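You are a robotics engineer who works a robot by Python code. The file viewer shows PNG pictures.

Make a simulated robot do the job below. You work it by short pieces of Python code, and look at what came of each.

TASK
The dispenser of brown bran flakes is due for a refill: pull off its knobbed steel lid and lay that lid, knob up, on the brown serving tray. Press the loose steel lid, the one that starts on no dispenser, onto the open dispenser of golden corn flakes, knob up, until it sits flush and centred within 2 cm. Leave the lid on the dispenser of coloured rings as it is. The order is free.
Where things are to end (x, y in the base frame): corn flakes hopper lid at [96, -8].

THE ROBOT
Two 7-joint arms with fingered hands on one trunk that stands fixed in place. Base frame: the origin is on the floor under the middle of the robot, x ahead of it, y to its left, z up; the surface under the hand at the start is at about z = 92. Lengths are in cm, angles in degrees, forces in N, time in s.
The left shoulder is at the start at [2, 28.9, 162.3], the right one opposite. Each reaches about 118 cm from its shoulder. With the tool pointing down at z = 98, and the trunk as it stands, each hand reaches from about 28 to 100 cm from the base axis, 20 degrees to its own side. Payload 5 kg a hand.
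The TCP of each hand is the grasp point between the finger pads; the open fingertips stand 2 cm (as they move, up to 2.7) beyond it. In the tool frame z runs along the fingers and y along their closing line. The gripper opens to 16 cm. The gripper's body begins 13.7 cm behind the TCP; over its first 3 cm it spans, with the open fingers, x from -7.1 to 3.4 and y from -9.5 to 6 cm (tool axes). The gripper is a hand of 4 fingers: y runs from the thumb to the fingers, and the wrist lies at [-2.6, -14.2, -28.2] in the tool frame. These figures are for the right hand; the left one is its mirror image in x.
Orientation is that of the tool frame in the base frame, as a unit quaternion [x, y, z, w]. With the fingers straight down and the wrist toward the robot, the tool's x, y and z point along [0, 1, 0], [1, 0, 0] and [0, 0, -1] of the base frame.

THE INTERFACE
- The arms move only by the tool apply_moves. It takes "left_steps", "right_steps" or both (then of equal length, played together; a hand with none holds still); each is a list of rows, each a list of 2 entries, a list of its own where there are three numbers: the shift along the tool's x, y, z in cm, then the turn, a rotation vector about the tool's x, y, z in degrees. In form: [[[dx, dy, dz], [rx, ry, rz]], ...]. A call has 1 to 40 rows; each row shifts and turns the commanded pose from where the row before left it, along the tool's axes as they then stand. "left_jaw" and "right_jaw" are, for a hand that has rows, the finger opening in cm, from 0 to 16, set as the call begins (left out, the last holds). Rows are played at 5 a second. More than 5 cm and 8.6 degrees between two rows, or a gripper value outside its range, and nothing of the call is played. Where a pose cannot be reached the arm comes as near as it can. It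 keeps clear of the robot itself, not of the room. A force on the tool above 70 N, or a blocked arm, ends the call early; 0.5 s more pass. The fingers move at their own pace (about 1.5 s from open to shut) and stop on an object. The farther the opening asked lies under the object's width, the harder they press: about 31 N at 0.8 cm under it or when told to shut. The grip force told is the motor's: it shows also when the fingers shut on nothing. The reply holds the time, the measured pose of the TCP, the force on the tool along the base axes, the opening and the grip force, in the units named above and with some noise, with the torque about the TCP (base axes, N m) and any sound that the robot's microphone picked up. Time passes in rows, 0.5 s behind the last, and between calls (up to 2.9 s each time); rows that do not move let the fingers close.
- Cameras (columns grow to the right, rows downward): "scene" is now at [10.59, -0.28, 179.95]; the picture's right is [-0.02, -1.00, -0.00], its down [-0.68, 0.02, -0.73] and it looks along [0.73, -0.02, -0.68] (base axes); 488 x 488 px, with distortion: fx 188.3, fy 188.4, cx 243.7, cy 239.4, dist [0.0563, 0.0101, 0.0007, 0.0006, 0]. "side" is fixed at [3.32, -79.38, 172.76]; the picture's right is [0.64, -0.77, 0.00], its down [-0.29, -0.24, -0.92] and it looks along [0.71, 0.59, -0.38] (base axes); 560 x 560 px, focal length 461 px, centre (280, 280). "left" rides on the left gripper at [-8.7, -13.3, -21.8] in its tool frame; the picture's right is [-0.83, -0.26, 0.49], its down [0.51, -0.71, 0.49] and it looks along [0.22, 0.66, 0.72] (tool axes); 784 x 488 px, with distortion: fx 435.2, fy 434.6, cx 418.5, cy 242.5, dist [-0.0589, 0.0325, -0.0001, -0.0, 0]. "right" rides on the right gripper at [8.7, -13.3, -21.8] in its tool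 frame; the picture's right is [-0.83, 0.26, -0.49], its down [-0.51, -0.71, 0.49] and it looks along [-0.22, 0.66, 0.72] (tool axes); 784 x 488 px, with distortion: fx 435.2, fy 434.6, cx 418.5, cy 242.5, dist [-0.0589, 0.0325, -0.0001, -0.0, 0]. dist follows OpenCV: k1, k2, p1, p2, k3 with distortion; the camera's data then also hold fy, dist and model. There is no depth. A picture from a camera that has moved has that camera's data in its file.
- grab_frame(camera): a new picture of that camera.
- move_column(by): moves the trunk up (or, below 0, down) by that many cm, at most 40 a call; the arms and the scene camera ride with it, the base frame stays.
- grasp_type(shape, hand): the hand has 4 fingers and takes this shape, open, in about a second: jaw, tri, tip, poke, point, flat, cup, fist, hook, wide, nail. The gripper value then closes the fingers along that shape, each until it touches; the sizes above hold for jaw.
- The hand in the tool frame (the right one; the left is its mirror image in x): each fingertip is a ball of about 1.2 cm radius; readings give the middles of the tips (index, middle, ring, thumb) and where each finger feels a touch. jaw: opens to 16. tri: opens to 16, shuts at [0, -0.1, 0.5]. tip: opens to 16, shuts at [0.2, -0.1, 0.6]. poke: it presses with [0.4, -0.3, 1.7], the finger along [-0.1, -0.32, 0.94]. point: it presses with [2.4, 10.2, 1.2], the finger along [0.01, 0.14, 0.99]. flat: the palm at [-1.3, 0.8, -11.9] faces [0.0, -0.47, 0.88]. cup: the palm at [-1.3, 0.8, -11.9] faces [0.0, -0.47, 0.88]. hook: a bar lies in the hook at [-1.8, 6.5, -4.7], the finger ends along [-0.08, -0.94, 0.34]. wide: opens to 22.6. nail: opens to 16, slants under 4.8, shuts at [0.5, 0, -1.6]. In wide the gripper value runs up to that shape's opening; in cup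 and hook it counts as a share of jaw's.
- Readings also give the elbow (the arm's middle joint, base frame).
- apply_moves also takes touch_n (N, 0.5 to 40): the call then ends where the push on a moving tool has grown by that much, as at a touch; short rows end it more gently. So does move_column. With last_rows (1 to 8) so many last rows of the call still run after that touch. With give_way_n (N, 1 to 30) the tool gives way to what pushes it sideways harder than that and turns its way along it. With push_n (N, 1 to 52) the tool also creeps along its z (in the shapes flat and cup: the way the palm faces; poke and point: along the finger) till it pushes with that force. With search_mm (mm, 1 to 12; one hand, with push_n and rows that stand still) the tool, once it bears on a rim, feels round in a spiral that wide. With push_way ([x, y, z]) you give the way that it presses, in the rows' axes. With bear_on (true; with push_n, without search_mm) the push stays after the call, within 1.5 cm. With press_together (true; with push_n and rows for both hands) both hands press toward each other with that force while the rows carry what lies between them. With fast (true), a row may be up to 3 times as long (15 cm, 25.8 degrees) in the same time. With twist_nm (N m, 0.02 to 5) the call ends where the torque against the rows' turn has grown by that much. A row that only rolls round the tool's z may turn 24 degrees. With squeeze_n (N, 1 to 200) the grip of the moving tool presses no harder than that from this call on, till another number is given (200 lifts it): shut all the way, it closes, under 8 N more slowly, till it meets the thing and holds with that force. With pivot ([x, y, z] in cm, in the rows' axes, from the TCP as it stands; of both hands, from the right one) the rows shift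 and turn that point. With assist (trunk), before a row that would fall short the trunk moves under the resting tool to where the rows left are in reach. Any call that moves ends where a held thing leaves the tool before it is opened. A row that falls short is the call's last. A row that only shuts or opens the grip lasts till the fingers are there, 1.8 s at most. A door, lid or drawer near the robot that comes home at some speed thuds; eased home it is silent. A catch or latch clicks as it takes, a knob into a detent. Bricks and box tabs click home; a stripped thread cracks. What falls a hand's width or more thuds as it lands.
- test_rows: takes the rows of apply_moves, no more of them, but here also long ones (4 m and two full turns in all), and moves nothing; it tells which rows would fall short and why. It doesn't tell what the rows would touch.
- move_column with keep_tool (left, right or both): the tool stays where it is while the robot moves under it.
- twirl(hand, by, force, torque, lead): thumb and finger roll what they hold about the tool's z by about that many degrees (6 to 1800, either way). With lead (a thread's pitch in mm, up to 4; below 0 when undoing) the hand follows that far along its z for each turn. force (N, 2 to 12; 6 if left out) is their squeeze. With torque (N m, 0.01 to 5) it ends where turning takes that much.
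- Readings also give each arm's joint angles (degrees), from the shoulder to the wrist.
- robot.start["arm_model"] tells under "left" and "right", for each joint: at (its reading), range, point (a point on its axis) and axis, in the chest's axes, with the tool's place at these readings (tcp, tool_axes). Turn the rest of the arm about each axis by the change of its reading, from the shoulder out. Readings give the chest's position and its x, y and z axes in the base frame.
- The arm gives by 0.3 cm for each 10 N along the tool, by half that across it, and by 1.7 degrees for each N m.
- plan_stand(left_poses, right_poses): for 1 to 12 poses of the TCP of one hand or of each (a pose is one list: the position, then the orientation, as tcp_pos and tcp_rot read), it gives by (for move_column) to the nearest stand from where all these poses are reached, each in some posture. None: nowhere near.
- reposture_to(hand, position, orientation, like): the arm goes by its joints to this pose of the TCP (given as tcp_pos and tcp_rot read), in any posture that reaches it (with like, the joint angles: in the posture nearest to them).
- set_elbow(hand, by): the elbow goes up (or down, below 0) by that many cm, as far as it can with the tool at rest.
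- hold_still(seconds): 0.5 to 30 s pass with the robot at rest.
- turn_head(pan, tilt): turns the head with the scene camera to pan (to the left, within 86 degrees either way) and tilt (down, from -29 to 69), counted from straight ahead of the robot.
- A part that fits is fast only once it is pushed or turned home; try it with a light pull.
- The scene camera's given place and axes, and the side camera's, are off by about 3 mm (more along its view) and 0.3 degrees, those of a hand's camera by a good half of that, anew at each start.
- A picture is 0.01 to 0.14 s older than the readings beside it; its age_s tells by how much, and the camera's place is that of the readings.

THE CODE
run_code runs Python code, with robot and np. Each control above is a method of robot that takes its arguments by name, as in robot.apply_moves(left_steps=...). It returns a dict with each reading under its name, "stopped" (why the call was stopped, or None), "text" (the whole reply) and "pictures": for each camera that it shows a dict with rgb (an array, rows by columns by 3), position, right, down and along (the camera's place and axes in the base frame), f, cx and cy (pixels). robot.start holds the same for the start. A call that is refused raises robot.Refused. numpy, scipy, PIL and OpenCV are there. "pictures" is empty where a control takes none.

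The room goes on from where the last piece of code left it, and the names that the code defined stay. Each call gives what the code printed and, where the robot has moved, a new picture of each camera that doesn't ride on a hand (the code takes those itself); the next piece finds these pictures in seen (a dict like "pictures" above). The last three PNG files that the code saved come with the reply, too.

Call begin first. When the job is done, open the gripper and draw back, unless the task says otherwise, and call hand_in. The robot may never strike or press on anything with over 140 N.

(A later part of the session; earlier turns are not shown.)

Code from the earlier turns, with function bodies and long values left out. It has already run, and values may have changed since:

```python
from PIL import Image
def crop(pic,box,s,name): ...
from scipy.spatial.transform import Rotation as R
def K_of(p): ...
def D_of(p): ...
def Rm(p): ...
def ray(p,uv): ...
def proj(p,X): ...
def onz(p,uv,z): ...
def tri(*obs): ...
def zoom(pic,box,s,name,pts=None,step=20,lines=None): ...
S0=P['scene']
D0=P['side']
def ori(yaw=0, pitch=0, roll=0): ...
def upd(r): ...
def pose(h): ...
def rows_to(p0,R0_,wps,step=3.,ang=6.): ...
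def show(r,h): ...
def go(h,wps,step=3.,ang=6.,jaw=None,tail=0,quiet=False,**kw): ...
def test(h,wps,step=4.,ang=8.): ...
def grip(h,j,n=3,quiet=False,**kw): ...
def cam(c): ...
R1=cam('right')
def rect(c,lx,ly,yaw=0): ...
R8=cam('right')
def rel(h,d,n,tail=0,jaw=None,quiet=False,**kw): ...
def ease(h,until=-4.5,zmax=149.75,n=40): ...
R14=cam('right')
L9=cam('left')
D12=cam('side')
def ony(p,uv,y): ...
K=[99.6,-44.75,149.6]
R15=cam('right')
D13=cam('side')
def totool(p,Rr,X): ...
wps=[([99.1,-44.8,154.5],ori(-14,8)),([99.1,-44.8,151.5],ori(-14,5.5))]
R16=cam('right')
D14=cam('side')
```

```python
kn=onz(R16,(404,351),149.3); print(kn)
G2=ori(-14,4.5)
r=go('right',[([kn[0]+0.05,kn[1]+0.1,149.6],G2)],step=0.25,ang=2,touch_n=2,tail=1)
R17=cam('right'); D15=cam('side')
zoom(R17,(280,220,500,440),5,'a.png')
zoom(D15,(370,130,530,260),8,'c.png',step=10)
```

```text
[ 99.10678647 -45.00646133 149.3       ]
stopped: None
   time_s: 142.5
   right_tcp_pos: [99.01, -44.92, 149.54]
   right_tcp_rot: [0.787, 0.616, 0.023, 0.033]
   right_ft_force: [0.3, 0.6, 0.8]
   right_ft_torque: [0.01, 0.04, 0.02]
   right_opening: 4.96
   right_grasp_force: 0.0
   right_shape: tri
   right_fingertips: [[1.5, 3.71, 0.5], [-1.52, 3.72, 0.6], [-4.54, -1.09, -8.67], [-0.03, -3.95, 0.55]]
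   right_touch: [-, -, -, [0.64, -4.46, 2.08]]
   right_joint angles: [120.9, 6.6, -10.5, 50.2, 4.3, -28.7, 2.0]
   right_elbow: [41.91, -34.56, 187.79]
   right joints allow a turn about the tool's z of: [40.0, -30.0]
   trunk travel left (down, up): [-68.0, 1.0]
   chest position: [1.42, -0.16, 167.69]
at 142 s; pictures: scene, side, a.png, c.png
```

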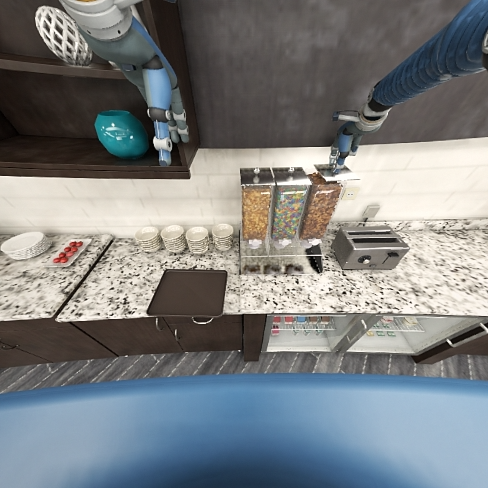

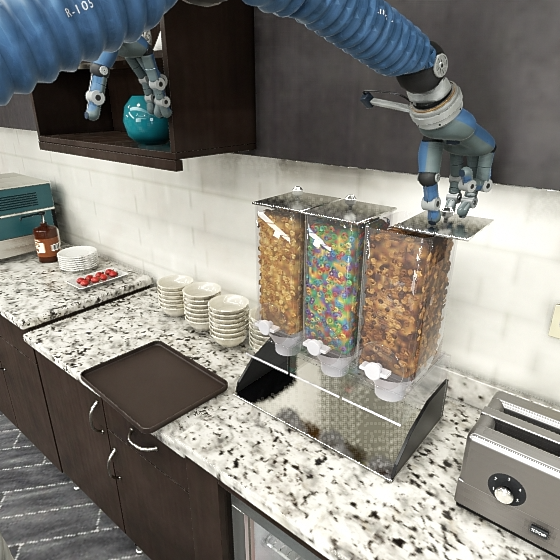

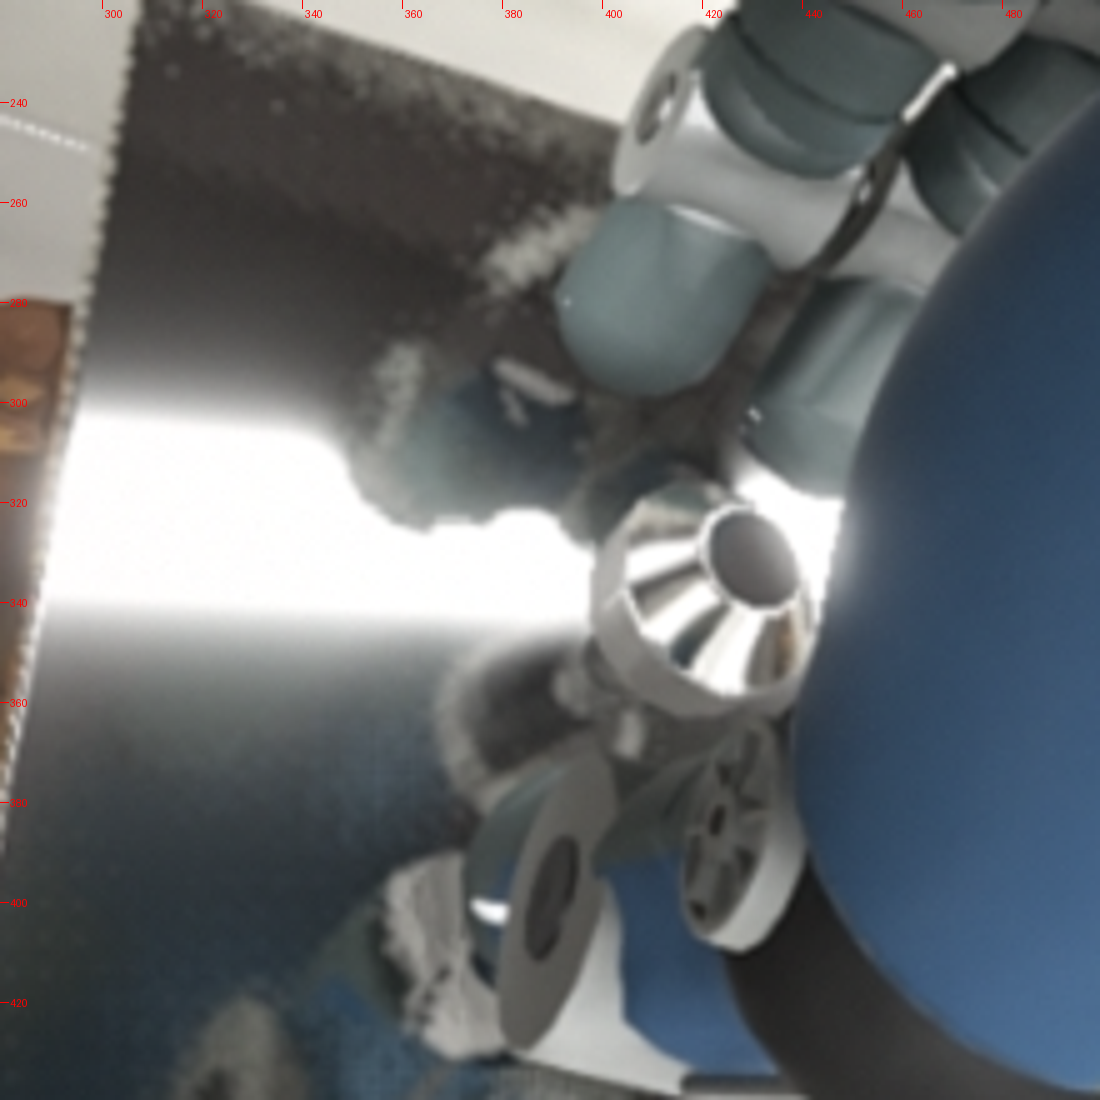

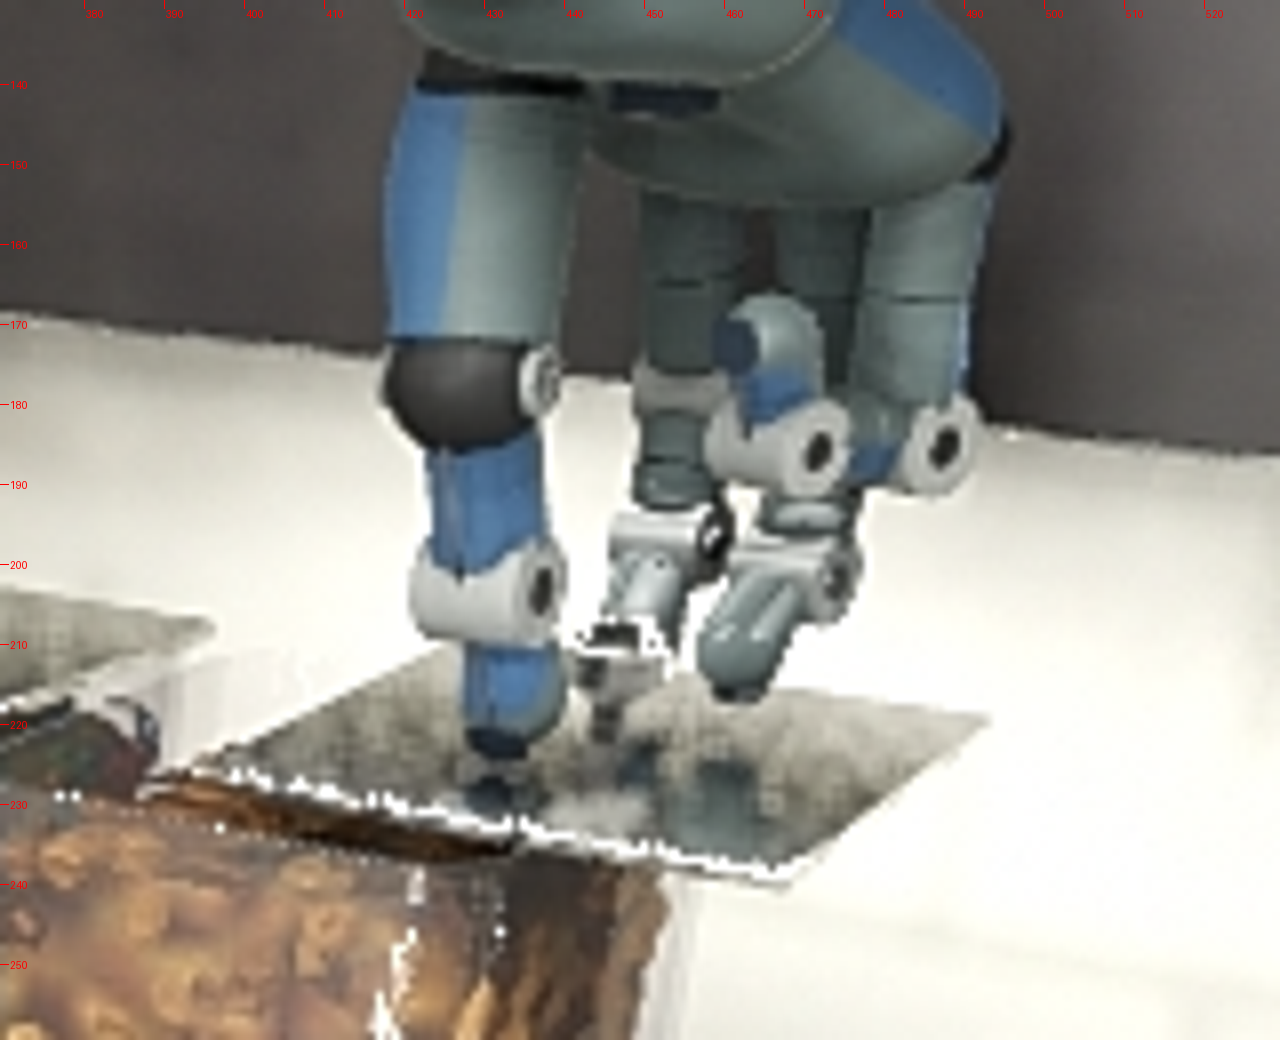

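```python
r=rel('right',[0,-0.05,0.08],1,tail=1,quiet=True)
r=grip('right',3.2,n=3,quiet=True,squeeze_n=20)
r=grip('right',0,n=9,squeeze_n=20)
R18=cam('right'); D16=cam('side')
Image.fromarray(R18['rgb']).save('a.png')
zoom(D16,(370,130,530,260),8,'c.png',step=10)
```

```text
stopped: None
   time_s: 147.1
   right_tcp_pos: [99.06, -44.98, 149.68]
   right_tcp_rot: [0.787, 0.616, 0.022, 0.032]
   right_ft_force: [0.4, 0.3, -0.9]
   right_mean force: [0.08, 0.04, 0.09]
   right_ft_torque: [0.02, -0.02, -0.01]
   right_opening: 1.83
   right_grasp_force: 14.3
   right_shape: tri
   right_fingertips: [[1.48, 1.66, 0.63], [-1.69, 2.17, 0.65], [-4.46, -0.7, -10.26], [0.02, -2.13, 0.42]]
   right_touch: [[0.82, 1.1, 0.41], [-1.04, 1.37, 0.36], -, [-0.17, -0.92, 0.47]]
   right_joint angles: [121.0, 6.6, -10.4, 50.3, 4.3, -28.8, 2.0]
   right_elbow: [41.71, -34.75, 187.98]
   right joints allow a turn about the tool's z of: [40.0, -30.0]
   trunk travel left (down, up): [-68.0, 1.0]
   chest position: [1.46, -0.18, 167.69]
at 147 s; pictures: scene, side, a.png, c.png
```

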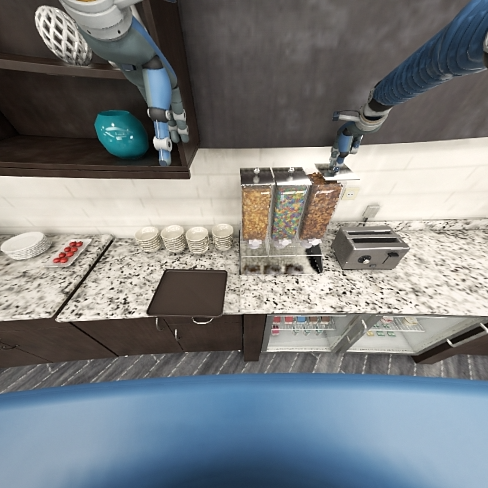

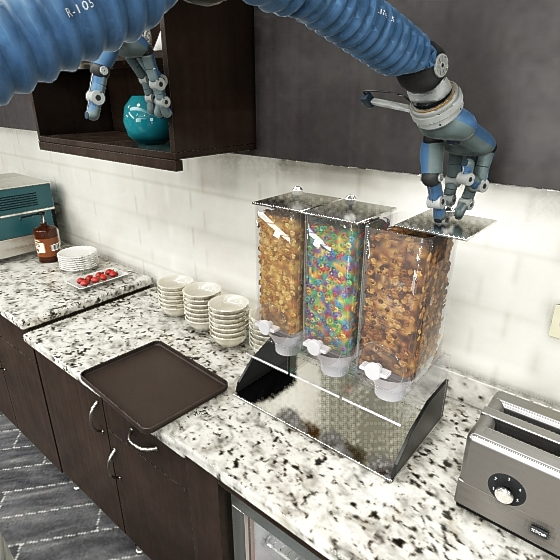

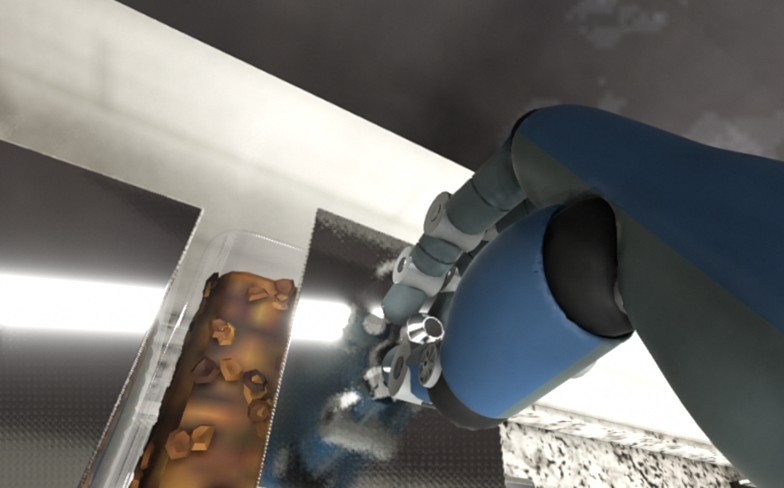

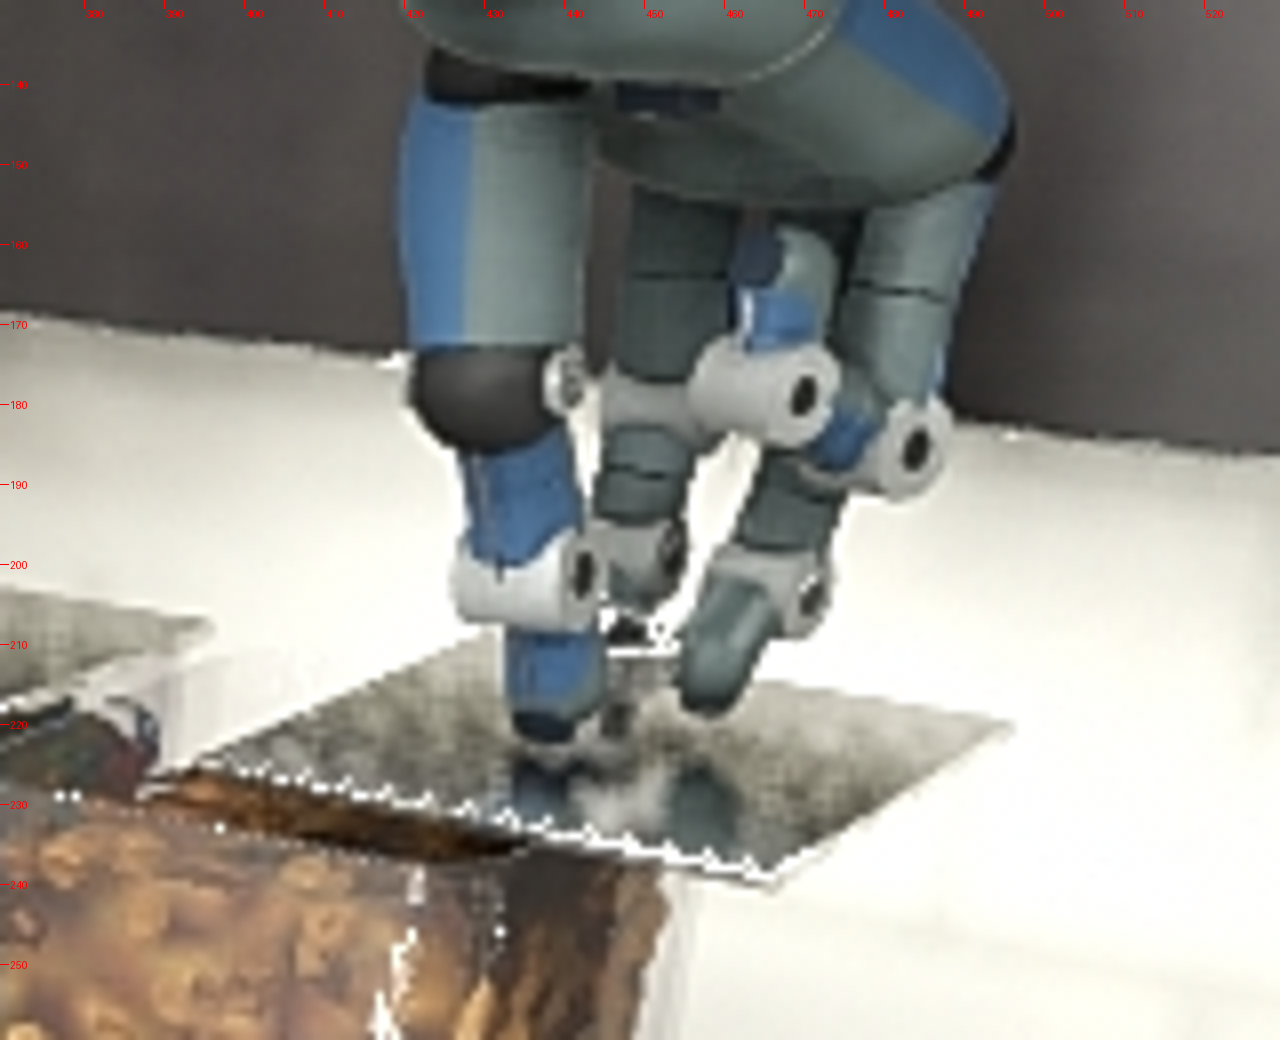

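```python
r=grip('right',0,n=4,squeeze_n=20,quiet=True); print(r['right_grasp_force'],r['right_opening'])
r=rel('right',[-0.1,0,1.0],5,tail=4)
D17=cam('side'); zoom(D17,(370,130,530,260),8,'b.png',step=10)
R19=cam('right'); Image.fromarray(R19['rgb']).save('a.png')
```

```text
14.1 1.83
stopped: None
   time_s: 149.9
   right_tcp_pos: [98.97, -44.87, 150.58]
   right_tcp_rot: [0.787, 0.616, 0.022, 0.032]
   right_ft_force: [0.0, 0.5, -0.8]
   right_mean force: [-0.06, 0.01, -1.55]
   right_ft_torque: [-0.01, -0.02, 0.02]
   right_opening: 1.67
   right_grasp_force: 20.0
   right_shape: tri
   right_fingertips: [[1.48, 1.66, 0.63], [-1.69, 2.17, 0.65], [-4.47, -0.62, -10.36], [0.02, -2.13, 0.42]]
   right_touch: [[0.72, 1.14, 0.5], [-1.09, 1.31, 0.33], -, [-0.2, -1.1, 0.44]]
   right_joint angles: [121.6, 6.6, -10.5, 50.0, 4.3, -29.7, 2.1]
   right_elbow: [41.8, -34.91, 188.14]
   right joints allow a turn about the tool's z of: [40.0, -30.0]
   trunk travel left (down, up): [-68.0, 1.0]
   chest position: [1.46, -0.17, 167.69]
at 150 s; pictures: scene, side, b.png, a.png
```

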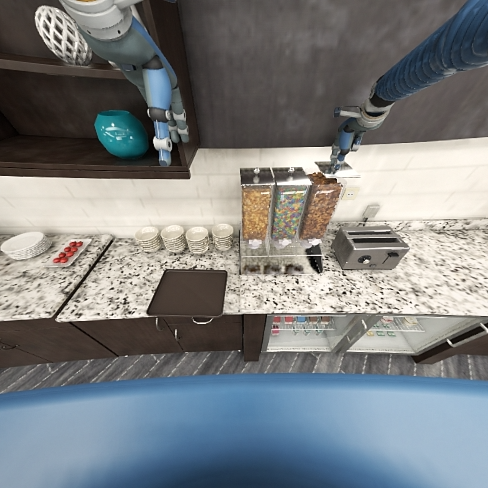

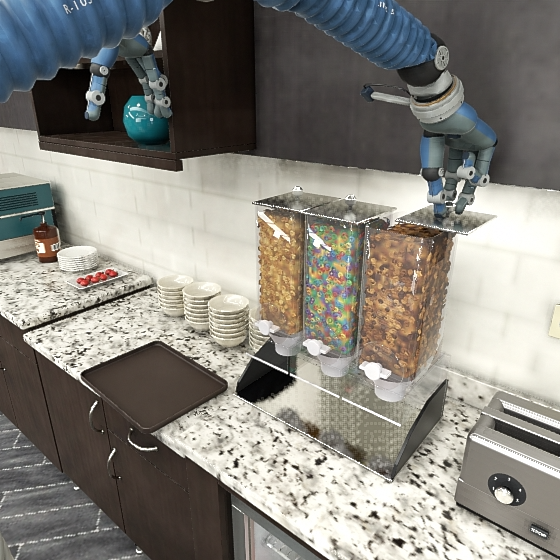

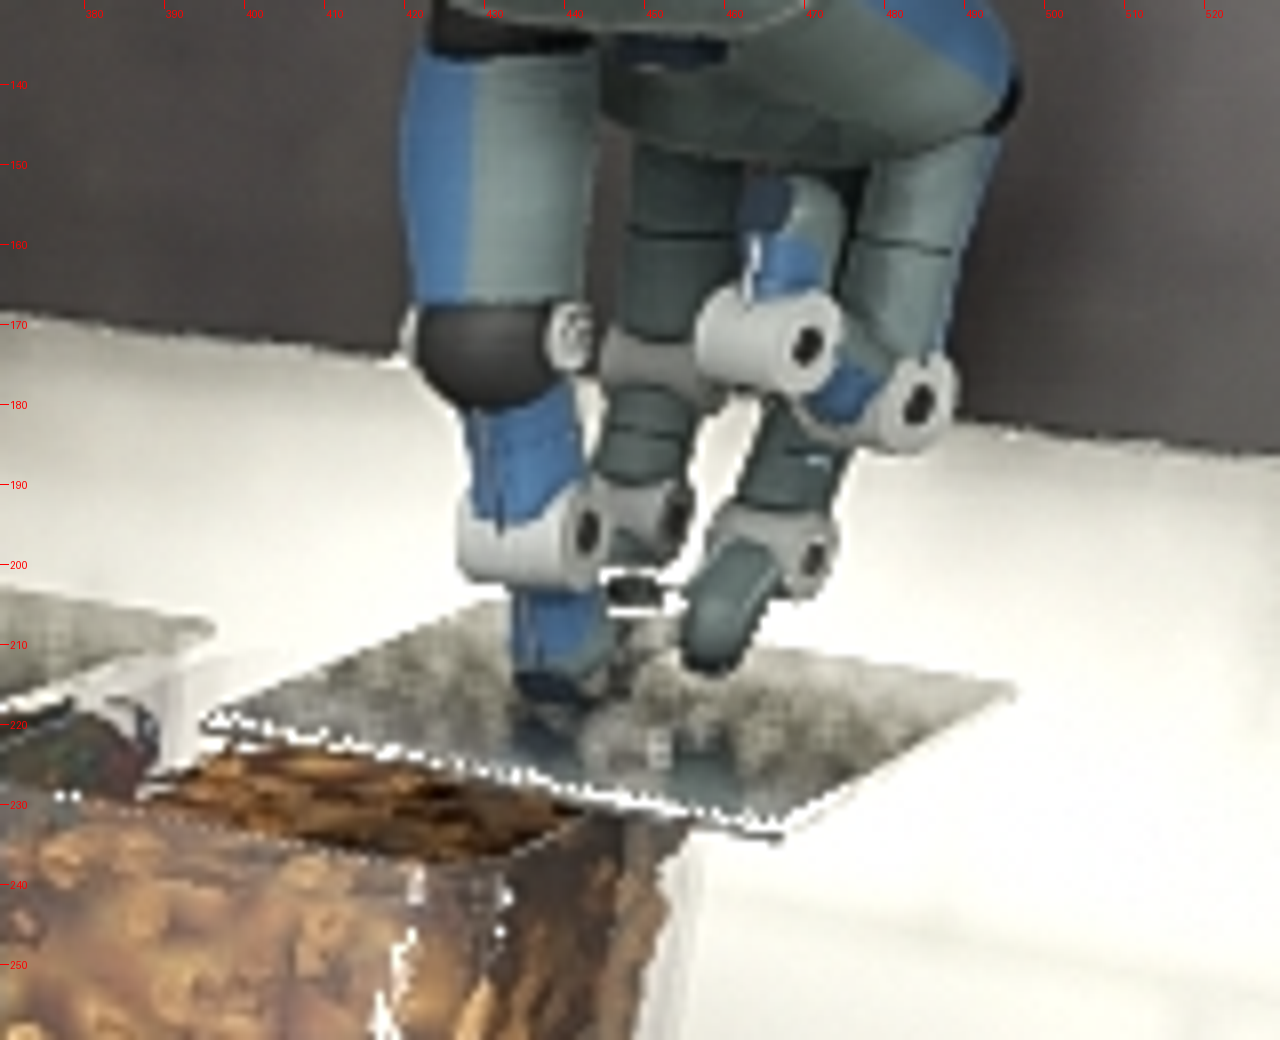

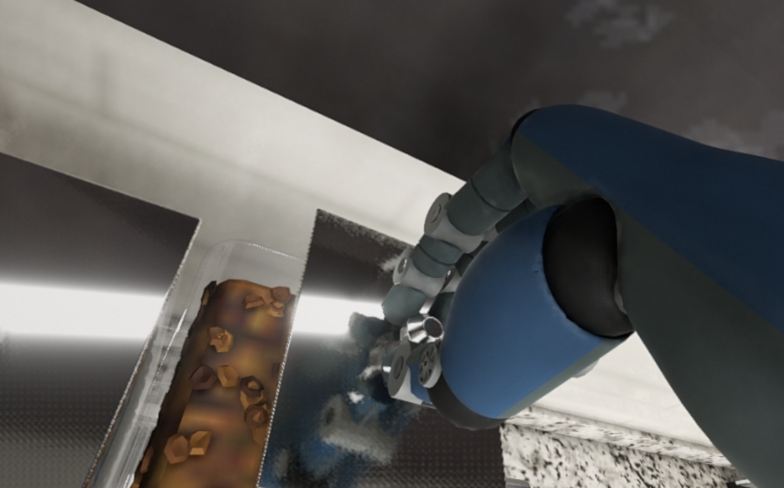

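```python
r=go('right',[([97,-45,152.2],G2),([68,-44,152.5],G2)],step=1.5,tail=2)
R20=cam('right'); Image.fromarray(R20['rgb']).save('a.png')
S1=cam('scene'); zoom(S1,(135,255,245,330),10,'b.png',step=10)
print('left test'); test('left',[([58,40,167],ori(0,0)),([50,62,165],ori(0,0))])
for yaw in (-12,0,15,30):
    print(yaw,robot.plan_stand(right_poses=[[69,26,95]+list(ori(yaw,4.5).as_quat()),[69,26,105]+list(ori(yaw,4.5).as_quat())])['text'])
```

```text
stopped: None
   time_s: 155.1
   right_tcp_pos: [68.2, -43.79, 152.71]
   right_tcp_rot: [0.79, 0.612, 0.026, 0.03]
   right_ft_force: [0.2, -0.2, -2.0]
   right_mean force: [-0.66, 0.33, -1.49]
   right_ft_torque: [0.0, 0.02, -0.01]
   right_opening: 1.66
   right_grasp_force: 20.2
   right_shape: tri
   right_fingertips: [[1.49, 1.45, 0.67], [-1.52, 2.17, 0.58], [-4.47, -0.62, -10.36], [0.02, -2.13, 0.42]]
   right_touch: [[0.62, 1.08, 0.34], [-1.09, 1.43, 0.47], -, [-0.15, -1.13, 0.42]]
   right_joint angles: [159.4, 6.6, -13.9, 115.7, 1.2, -1.0, -2.3]
   right_elbow: [21.07, -34.8, 208.16]
   right joints allow a turn about the tool's z of: [40.0, -200.0]
   trunk travel left (down, up): [-68.0, 1.0]
   chest position: [1.29, -0.08, 167.59]
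left test
every row is in reach
left fingertips at the last pose, as now bent (base frame): [[58.9, 61.0, 164.8], [59.0, 64.0, 164.7], [59.1, 66.9, 165.2], [40.5, 62.1, 164.9]]
-12 by: -40.0
0 by: -40.0
15 by: -20.0
30 by: -30.0
at 155 s; pictures: scene, side, a.png, b.png
```

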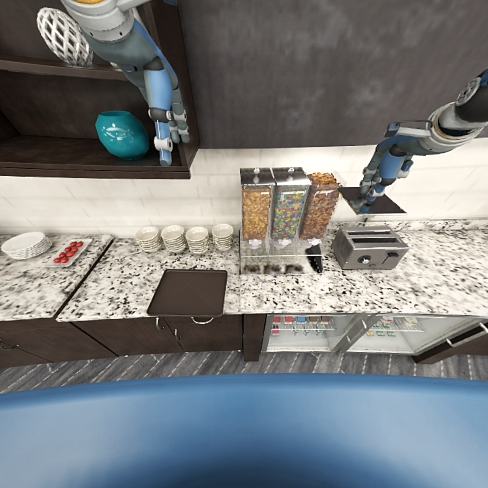

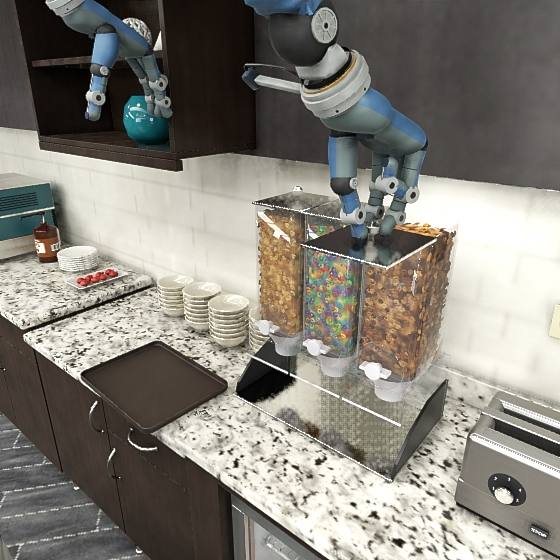

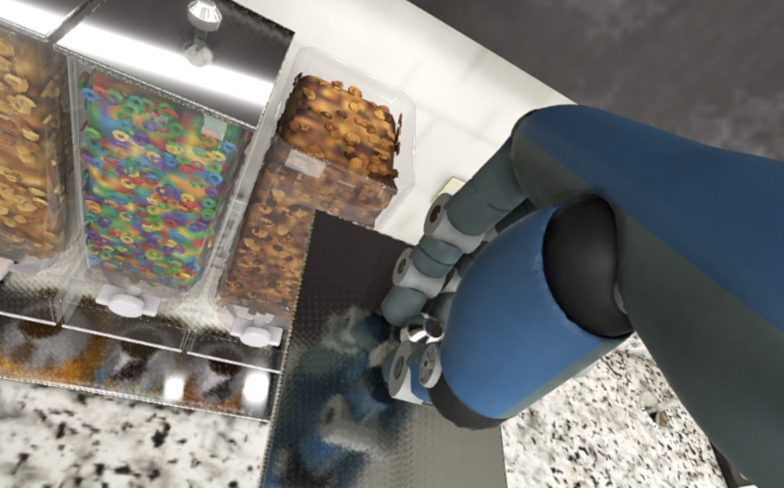

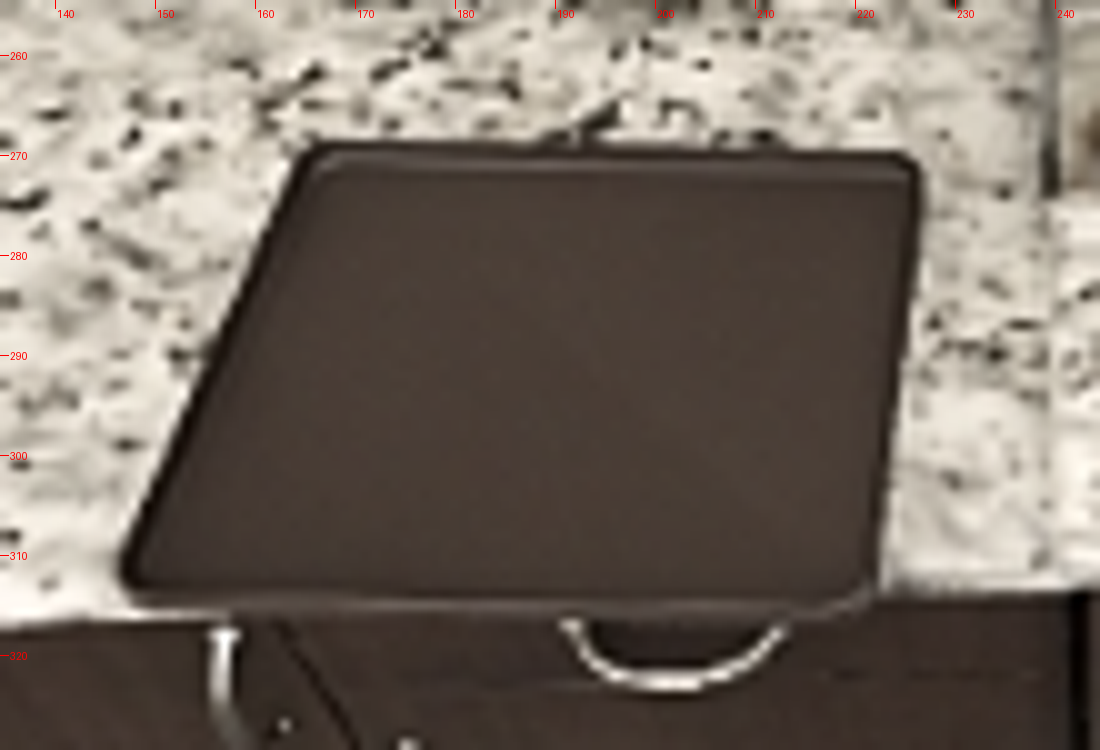

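```python
r=go('left',[([58,40,167],ori(0,0)),([50,62,167],ori(0,0))],step=3.5,tail=1)
r=go('right',[([64,-30,152.5],ori(-5,4.5))],step=2,ang=3,tail=1,quiet=True); print(r['right_tcp_pos'],r['right_opening'],r['right_touch'])
r=upd(robot.move_column(by=-33)); print(r['text'])
G3=ori(12,4.5)
test('right',[([64,-5,116],ori(5,4.5)),([67,26,110],G3),([69,27,100],G3),([69,27,95],G3)],step=3,ang=5)
L10=cam('left'); Image.fromarray(L10['rgb']).save('a.png')
```

```text
stopped: None
   time_s: 159.7
   left_tcp_pos: [49.81, 62.19, 167.15]
   left_tcp_rot: [0.707, 0.707, 0.0, 0.001]
   left_ft_force: [-0.4, 0.0, 0.4]
   left_ft_torque: [0.02, 0.02, -0.02]
   left_opening: 15.96
   left_grasp_force: 0.1
   left_shape: jaw
   left_fingertips: [[-1.09, 9.06, 0.52], [1.95, 9.19, 0.6], [4.76, 9.36, -0.01], [0.02, -9.33, 0.3]]
   left_joint angles: [158.5, 91.5, 62.7, 109.1, 90.4, 94.0, -162.3]
   left_elbow: [4.06, 73.78, 169.07]
   left joints allow a turn about the tool's z of: [0.0, -190.0]
   trunk travel left (down, up): [-68.0, 1.0]
   chest position: [0.97, 0.36, 167.82]
[63.97, -29.97, 152.29] 1.47 [[0.75, 0.96, 0.53], [-1.02, 1.42, 0.42], None, [-0.23, -1.12, 0.35]]
time_s: 167.3
left_tcp_pos: [49.81, 62.22, 134.28]
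left_tcp_rot: [0.707, 0.707, -0.001, 0.0]
left_ft_force: [0.1, 0.2, -0.2]
left_ft_torque: [0.01, 0.02, -0.01]
left_opening: 15.96
left_grasp_force: 0.2
left_shape: jaw
left_fingertips: [[-1.09, 9.06, 0.52], [1.95, 9.19, 0.6], [4.76, 9.36, -0.01], [0.02, -9.33, 0.3]]
left_joint angles: [161.2, 91.2, 59.8, 108.8, 90.5, 93.8, -162.3]
left_elbow: [4.38, 73.47, 136.59]
right_tcp_pos: [63.93, -30.19, 119.52]
right_tcp_rot: [0.737, 0.675, 0.028, 0.03]
right_ft_force: [-0.6, 0.3, -1.8]
right_ft_torque: [-0.01, -0.01, 0.0]
right_opening: 1.68
right_grasp_force: 20.1
right_shape: tri
right_fingertips: [[1.46, 1.34, 0.54], [-1.45, 2.17, 0.48], [-4.47, -0.62, -10.36], [0.02, -2.13, 0.42]]
right_touch: [[0.74, 0.9, 0.39], [-1.14, 1.38, 0.43], -, [-0.19, -1.09, 0.42]]
right_joint angles: [163.3, 0.4, -3.9, 124.7, 0.8, 3.2, 0.5]
right_elbow: [18.23, -29.46, 176.63]
trunk travel left (down, up): [-35.0, 34.0]
chest position: [0.76, 0.4, 134.76]
chest axes: [[1.0, 0.0, -0.0052], [0.0, 1.0, -0.0028], [0.0052, 0.0028, 1.0]]
head pan, tilt: [-1.4, 42.4]
every row is in reach
right fingertips at the last pose, as now bent (base frame): [[69.9, 28.9, 94.4], [71.3, 26.1, 94.5], [68.3, 22.4, 105.1], [66.7, 26.7, 94.3]]
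at 167 s; pictures: scene, side, a.png
```

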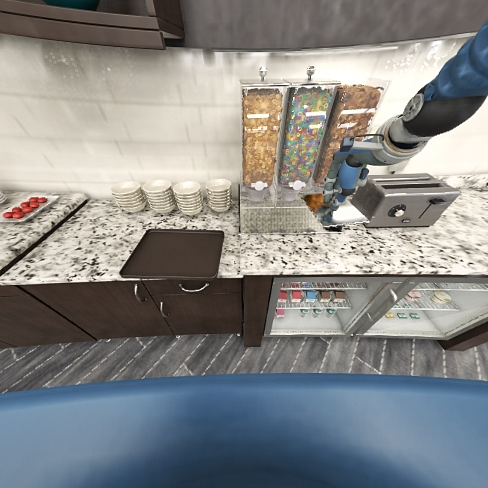

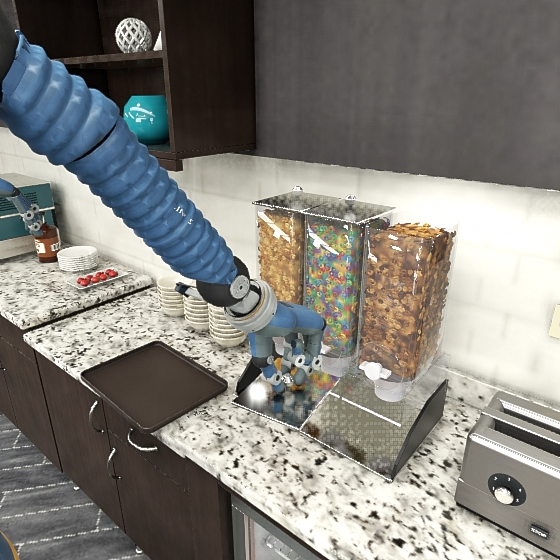

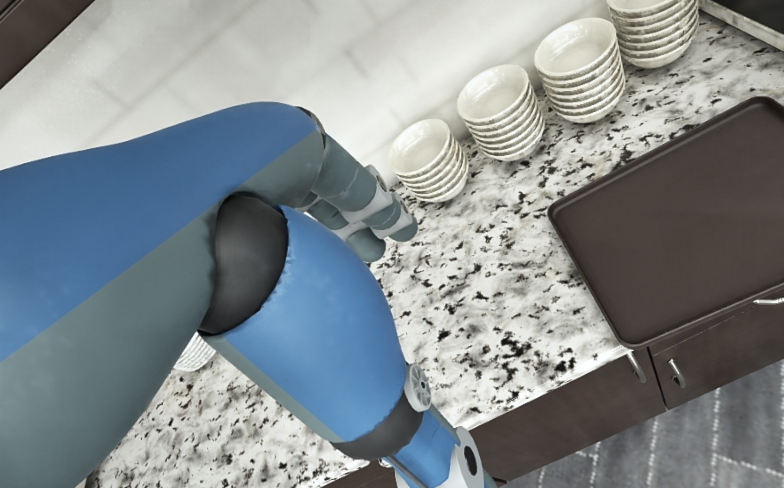

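```python
S2=cam('scene'); D18=cam('side')
cs=[tri((S2,a),(D18,b)) for a,b in [((146.5,229),(157,340)),((225,230.5),(230,385)),((217.5,278),(147,434)),((118.5,276.5),(78,373))]]
for c in cs: print(c)
print(np.mean([c[0] for c in cs],0))
r=go('right',[([64,-5,116],ori(5,4.5)),([68,26.5,104],G3)],step=2,ang=3,tail=2)
R21=cam('right'); Image.fromarray(R21['rgb']).save('a.png')
L11=cam('left'); Image.fromarray(L11['rgb']).save('b.png')
```

```text
(array([86.5 , 47.92, 89.79]), [0.32, 0.32])
(array([83.96,  7.81, 90.15]), [0.44, 0.44])
(array([55.29,  9.46, 89.45]), [0.38, 0.38])
(array([56.55, 47.49, 91.01]), [0.04, 0.04])
[70.575 28.17  90.1  ]
stopped: None
   time_s: 174.4
   right_tcp_pos: [67.81, 26.59, 103.63]
   right_tcp_rot: [0.628, 0.777, 0.028, 0.025]
   right_ft_force: [-0.3, -0.2, -1.0]
   right_mean force: [0.68, 0.99, -1.81]
   right_ft_torque: [0.04, 0.01, 0.0]
   right_opening: 1.62
   right_grasp_force: 19.7
   right_shape: tri
   right_fingertips: [[1.55, 1.38, 0.59], [-1.45, 2.17, 0.48], [-4.47, -0.62, -10.36], [0.02, -2.13, 0.42]]
   right_touch: [[0.7, 0.93, 0.45], [-1.14, 1.35, 0.4], -, [-0.15, -1.14, 0.4]]
   right_joint angles: [115.7, -14.9, 55.7, 81.4, 75.3, 50.9, -83.2]
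   right_elbow: [41.2, -14.6, 151.48]
   right joints allow a turn about the tool's z of: [40.0, -40.0]
   trunk travel left (down, up): [-35.0, 34.0]
   chest position: [0.93, 0.74, 134.82]
at 174 s; pictures: scene, side, a.png, b.png
```

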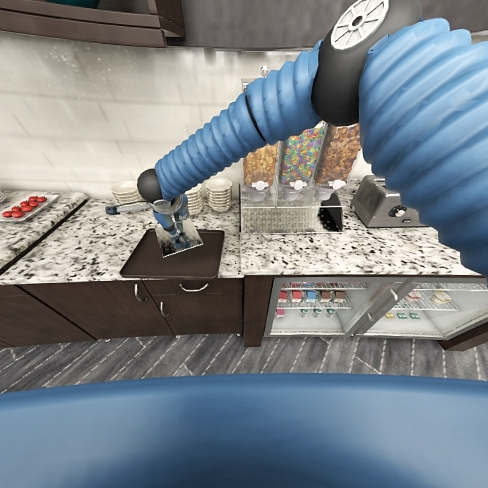

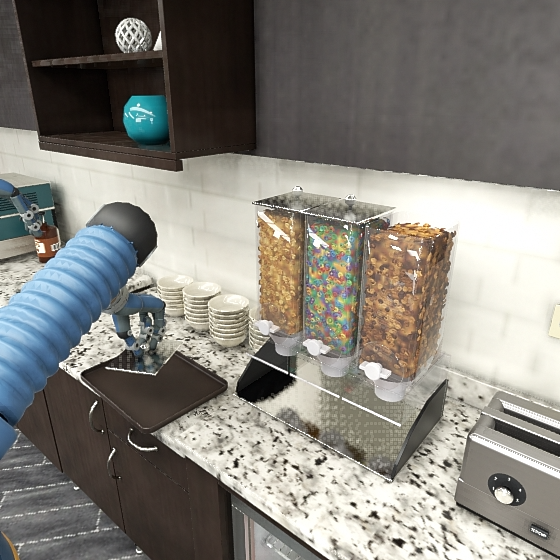

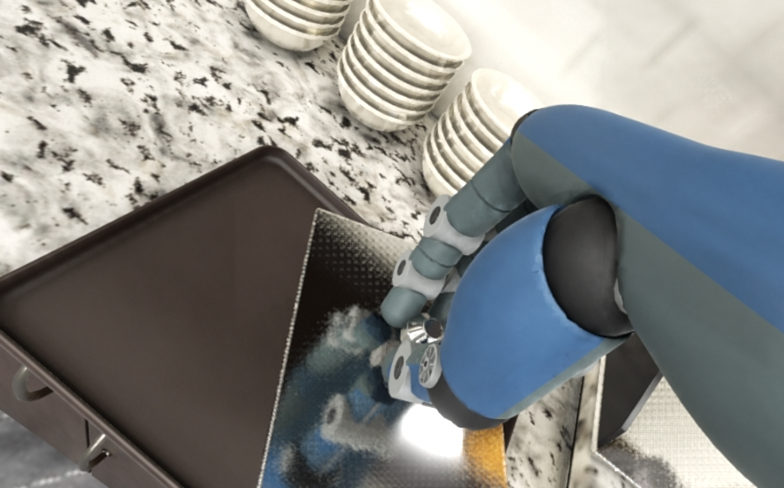

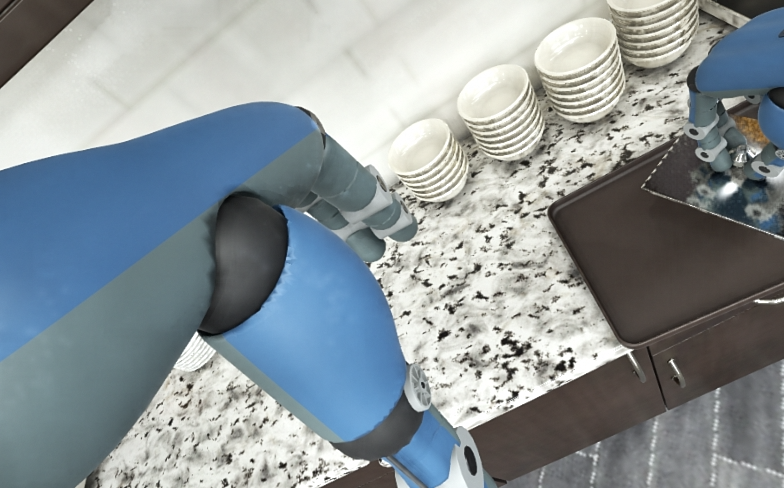

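```python
print('BL',tri((L10,(546,207)),(R21,(269,143)),(S2,(146.5,229))))
print('FL',tri((L10,(626,351)),(S2,(118.5,276.5)),(D18,(78,373))))
print('BR',tri((L10,(765,92)),(S2,(225,230.5)),(D18,(230,385))))
for yaw in (-12,-5,0,5):
    print(yaw); test('right',[([70.3,27.5,100],ori(yaw,4.5)),([70.3,27.5,91],ori(yaw,4.5))],step=2,ang=4)
```

```text
BL (array([86.81, 48.31, 90.04]), [0.48, 0.6, 0.27])
FL (array([57.98, 49.75, 89.1 ]), [0.3, 0.68, 0.54])
BR (array([84.89,  8.28, 89.51]), [0.39, 0.45, 0.69])
-12
every row is in reach
right fingertips at the last pose, as now bent (base frame): [[71.9, 28.8, 90.7], [72.1, 25.7, 90.9], [67.8, 23.5, 101.5], [68.2, 28.0, 90.7]]
-5
every row is in reach
right fingertips at the last pose, as now bent (base frame): [[71.8, 29.0, 90.7], [72.3, 26.0, 90.9], [68.4, 23.2, 101.5], [68.2, 27.8, 90.7]]
0
every row is in reach
right fingertips at the last pose, as now bent (base frame): [[71.6, 29.1, 90.7], [72.4, 26.1, 90.9], [68.7, 23.1, 101.5], [68.1, 27.6, 90.7]]
5
every row is in reach
right fingertips at the last pose, as now bent (base frame): [[71.5, 29.2, 90.7], [72.6, 26.3, 90.9], [69.1, 23.0, 101.5], [68.2, 27.4, 90.7]]
at 174 s; pictures: scene, side
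```

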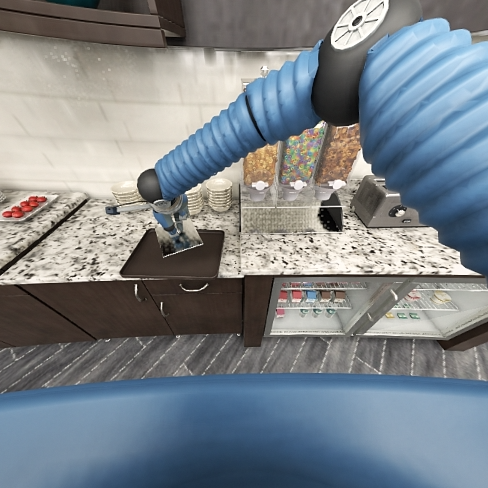

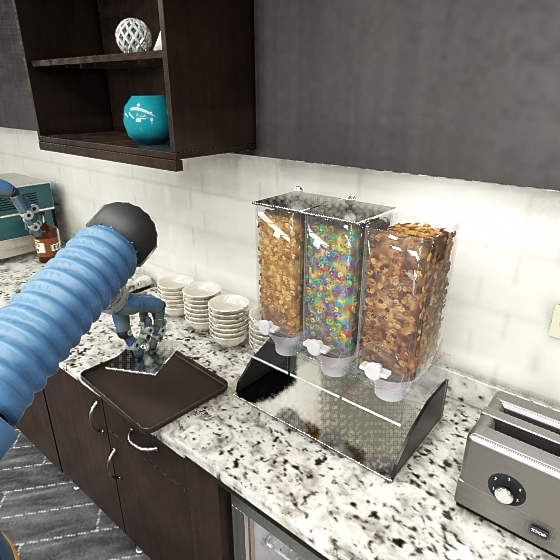

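```python
G4=ori(-10,4.5)
r=go('right',[([71,28,99],G4),([71,28,96],G4)],step=1.5,ang=3,tail=2)
R22=cam('right'); Image.fromarray(R22['rgb']).save('a.png')
if r['stopped'] is None and abs(r['right_mean force'][2]+1.5)<1.2:
    r=rel('right',[0,0,-7],24,touch_n=3)
R23=cam('right'); Image.fromarray(R23['rgb']).save('b.png')
L12=cam('left'); zoom(L12,(520,60,784,360),4,'c.png')
```

```text
stopped: None
   time_s: 177.2
   right_tcp_pos: [70.88, 28.23, 96.06]
   right_tcp_rot: [0.765, 0.643, 0.025, 0.03]
   right_ft_force: [1.2, 0.1, -1.8]
   right_mean force: [0.62, -0.03, -2.49]
   right_ft_torque: [0.03, 0.0, -0.02]
   right_opening: 1.62
   right_grasp_force: 20.3
   right_shape: tri
   right_fingertips: [[1.55, 1.38, 0.59], [-1.45, 2.17, 0.48], [-4.47, -0.62, -10.36], [0.02, -2.13, 0.42]]
   right_touch: [[0.73, 1.05, 0.33], [-1.07, 1.35, 0.34], -, [-0.18, -1.05, 0.38]]
   right_joint angles: [97.0, -21.6, 63.2, 62.2, 66.3, 71.9, -75.9]
   right_elbow: [42.42, -9.74, 138.02]
   right joints allow a turn about the tool's z of: [10.0, -70.0]
   trunk travel left (down, up): [-35.0, 34.0]
   chest position: [0.77, 0.95, 134.64]
stopped: stopped in row 20 (right hand): the force on the tool changed by as much as was asked; the commanded pose now lies on the row's line, as far along as the tool got
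   time_s: 181.7
   right_tcp_pos: [70.88, 28.08, 90.94]
   right_tcp_rot: [0.765, 0.643, 0.024, 0.029]
   right_ft_force: [-0.7, -0.8, -0.5]
   right_ft_torque: [0.06, 0.03, -0.04]
   right_opening: 1.65
   right_grasp_force: 19.2
   right_shape: tri
   right_fingertips: [[1.55, 1.38, 0.59], [-1.45, 2.17, 0.48], [-4.47, -0.62, -10.36], [0.02, -2.13, 0.42]]
   right_touch: [[0.77, 0.89, 0.39], [-1.05, 1.36, 0.46], -, [-0.16, -1.1, 0.41]]
   right_joint angles: [91.4, -22.1, 62.4, 59.5, 61.8, 71.1, -75.4]
   right_elbow: [42.45, -9.13, 133.88]
   right joints allow a turn about the tool's z of: [0.0, -60.0]
   trunk travel left (down, up): [-34.2, 34.8]
   chest position: [0.89, 0.82, 134.5]
   stopped in row 20 (right hand): the force on the tool changed by as much as was asked; the commanded pose now lies on the row's line, as far along as the tool got
at 182 s; pictures: scene, side, a.png, b.png, c.png
```

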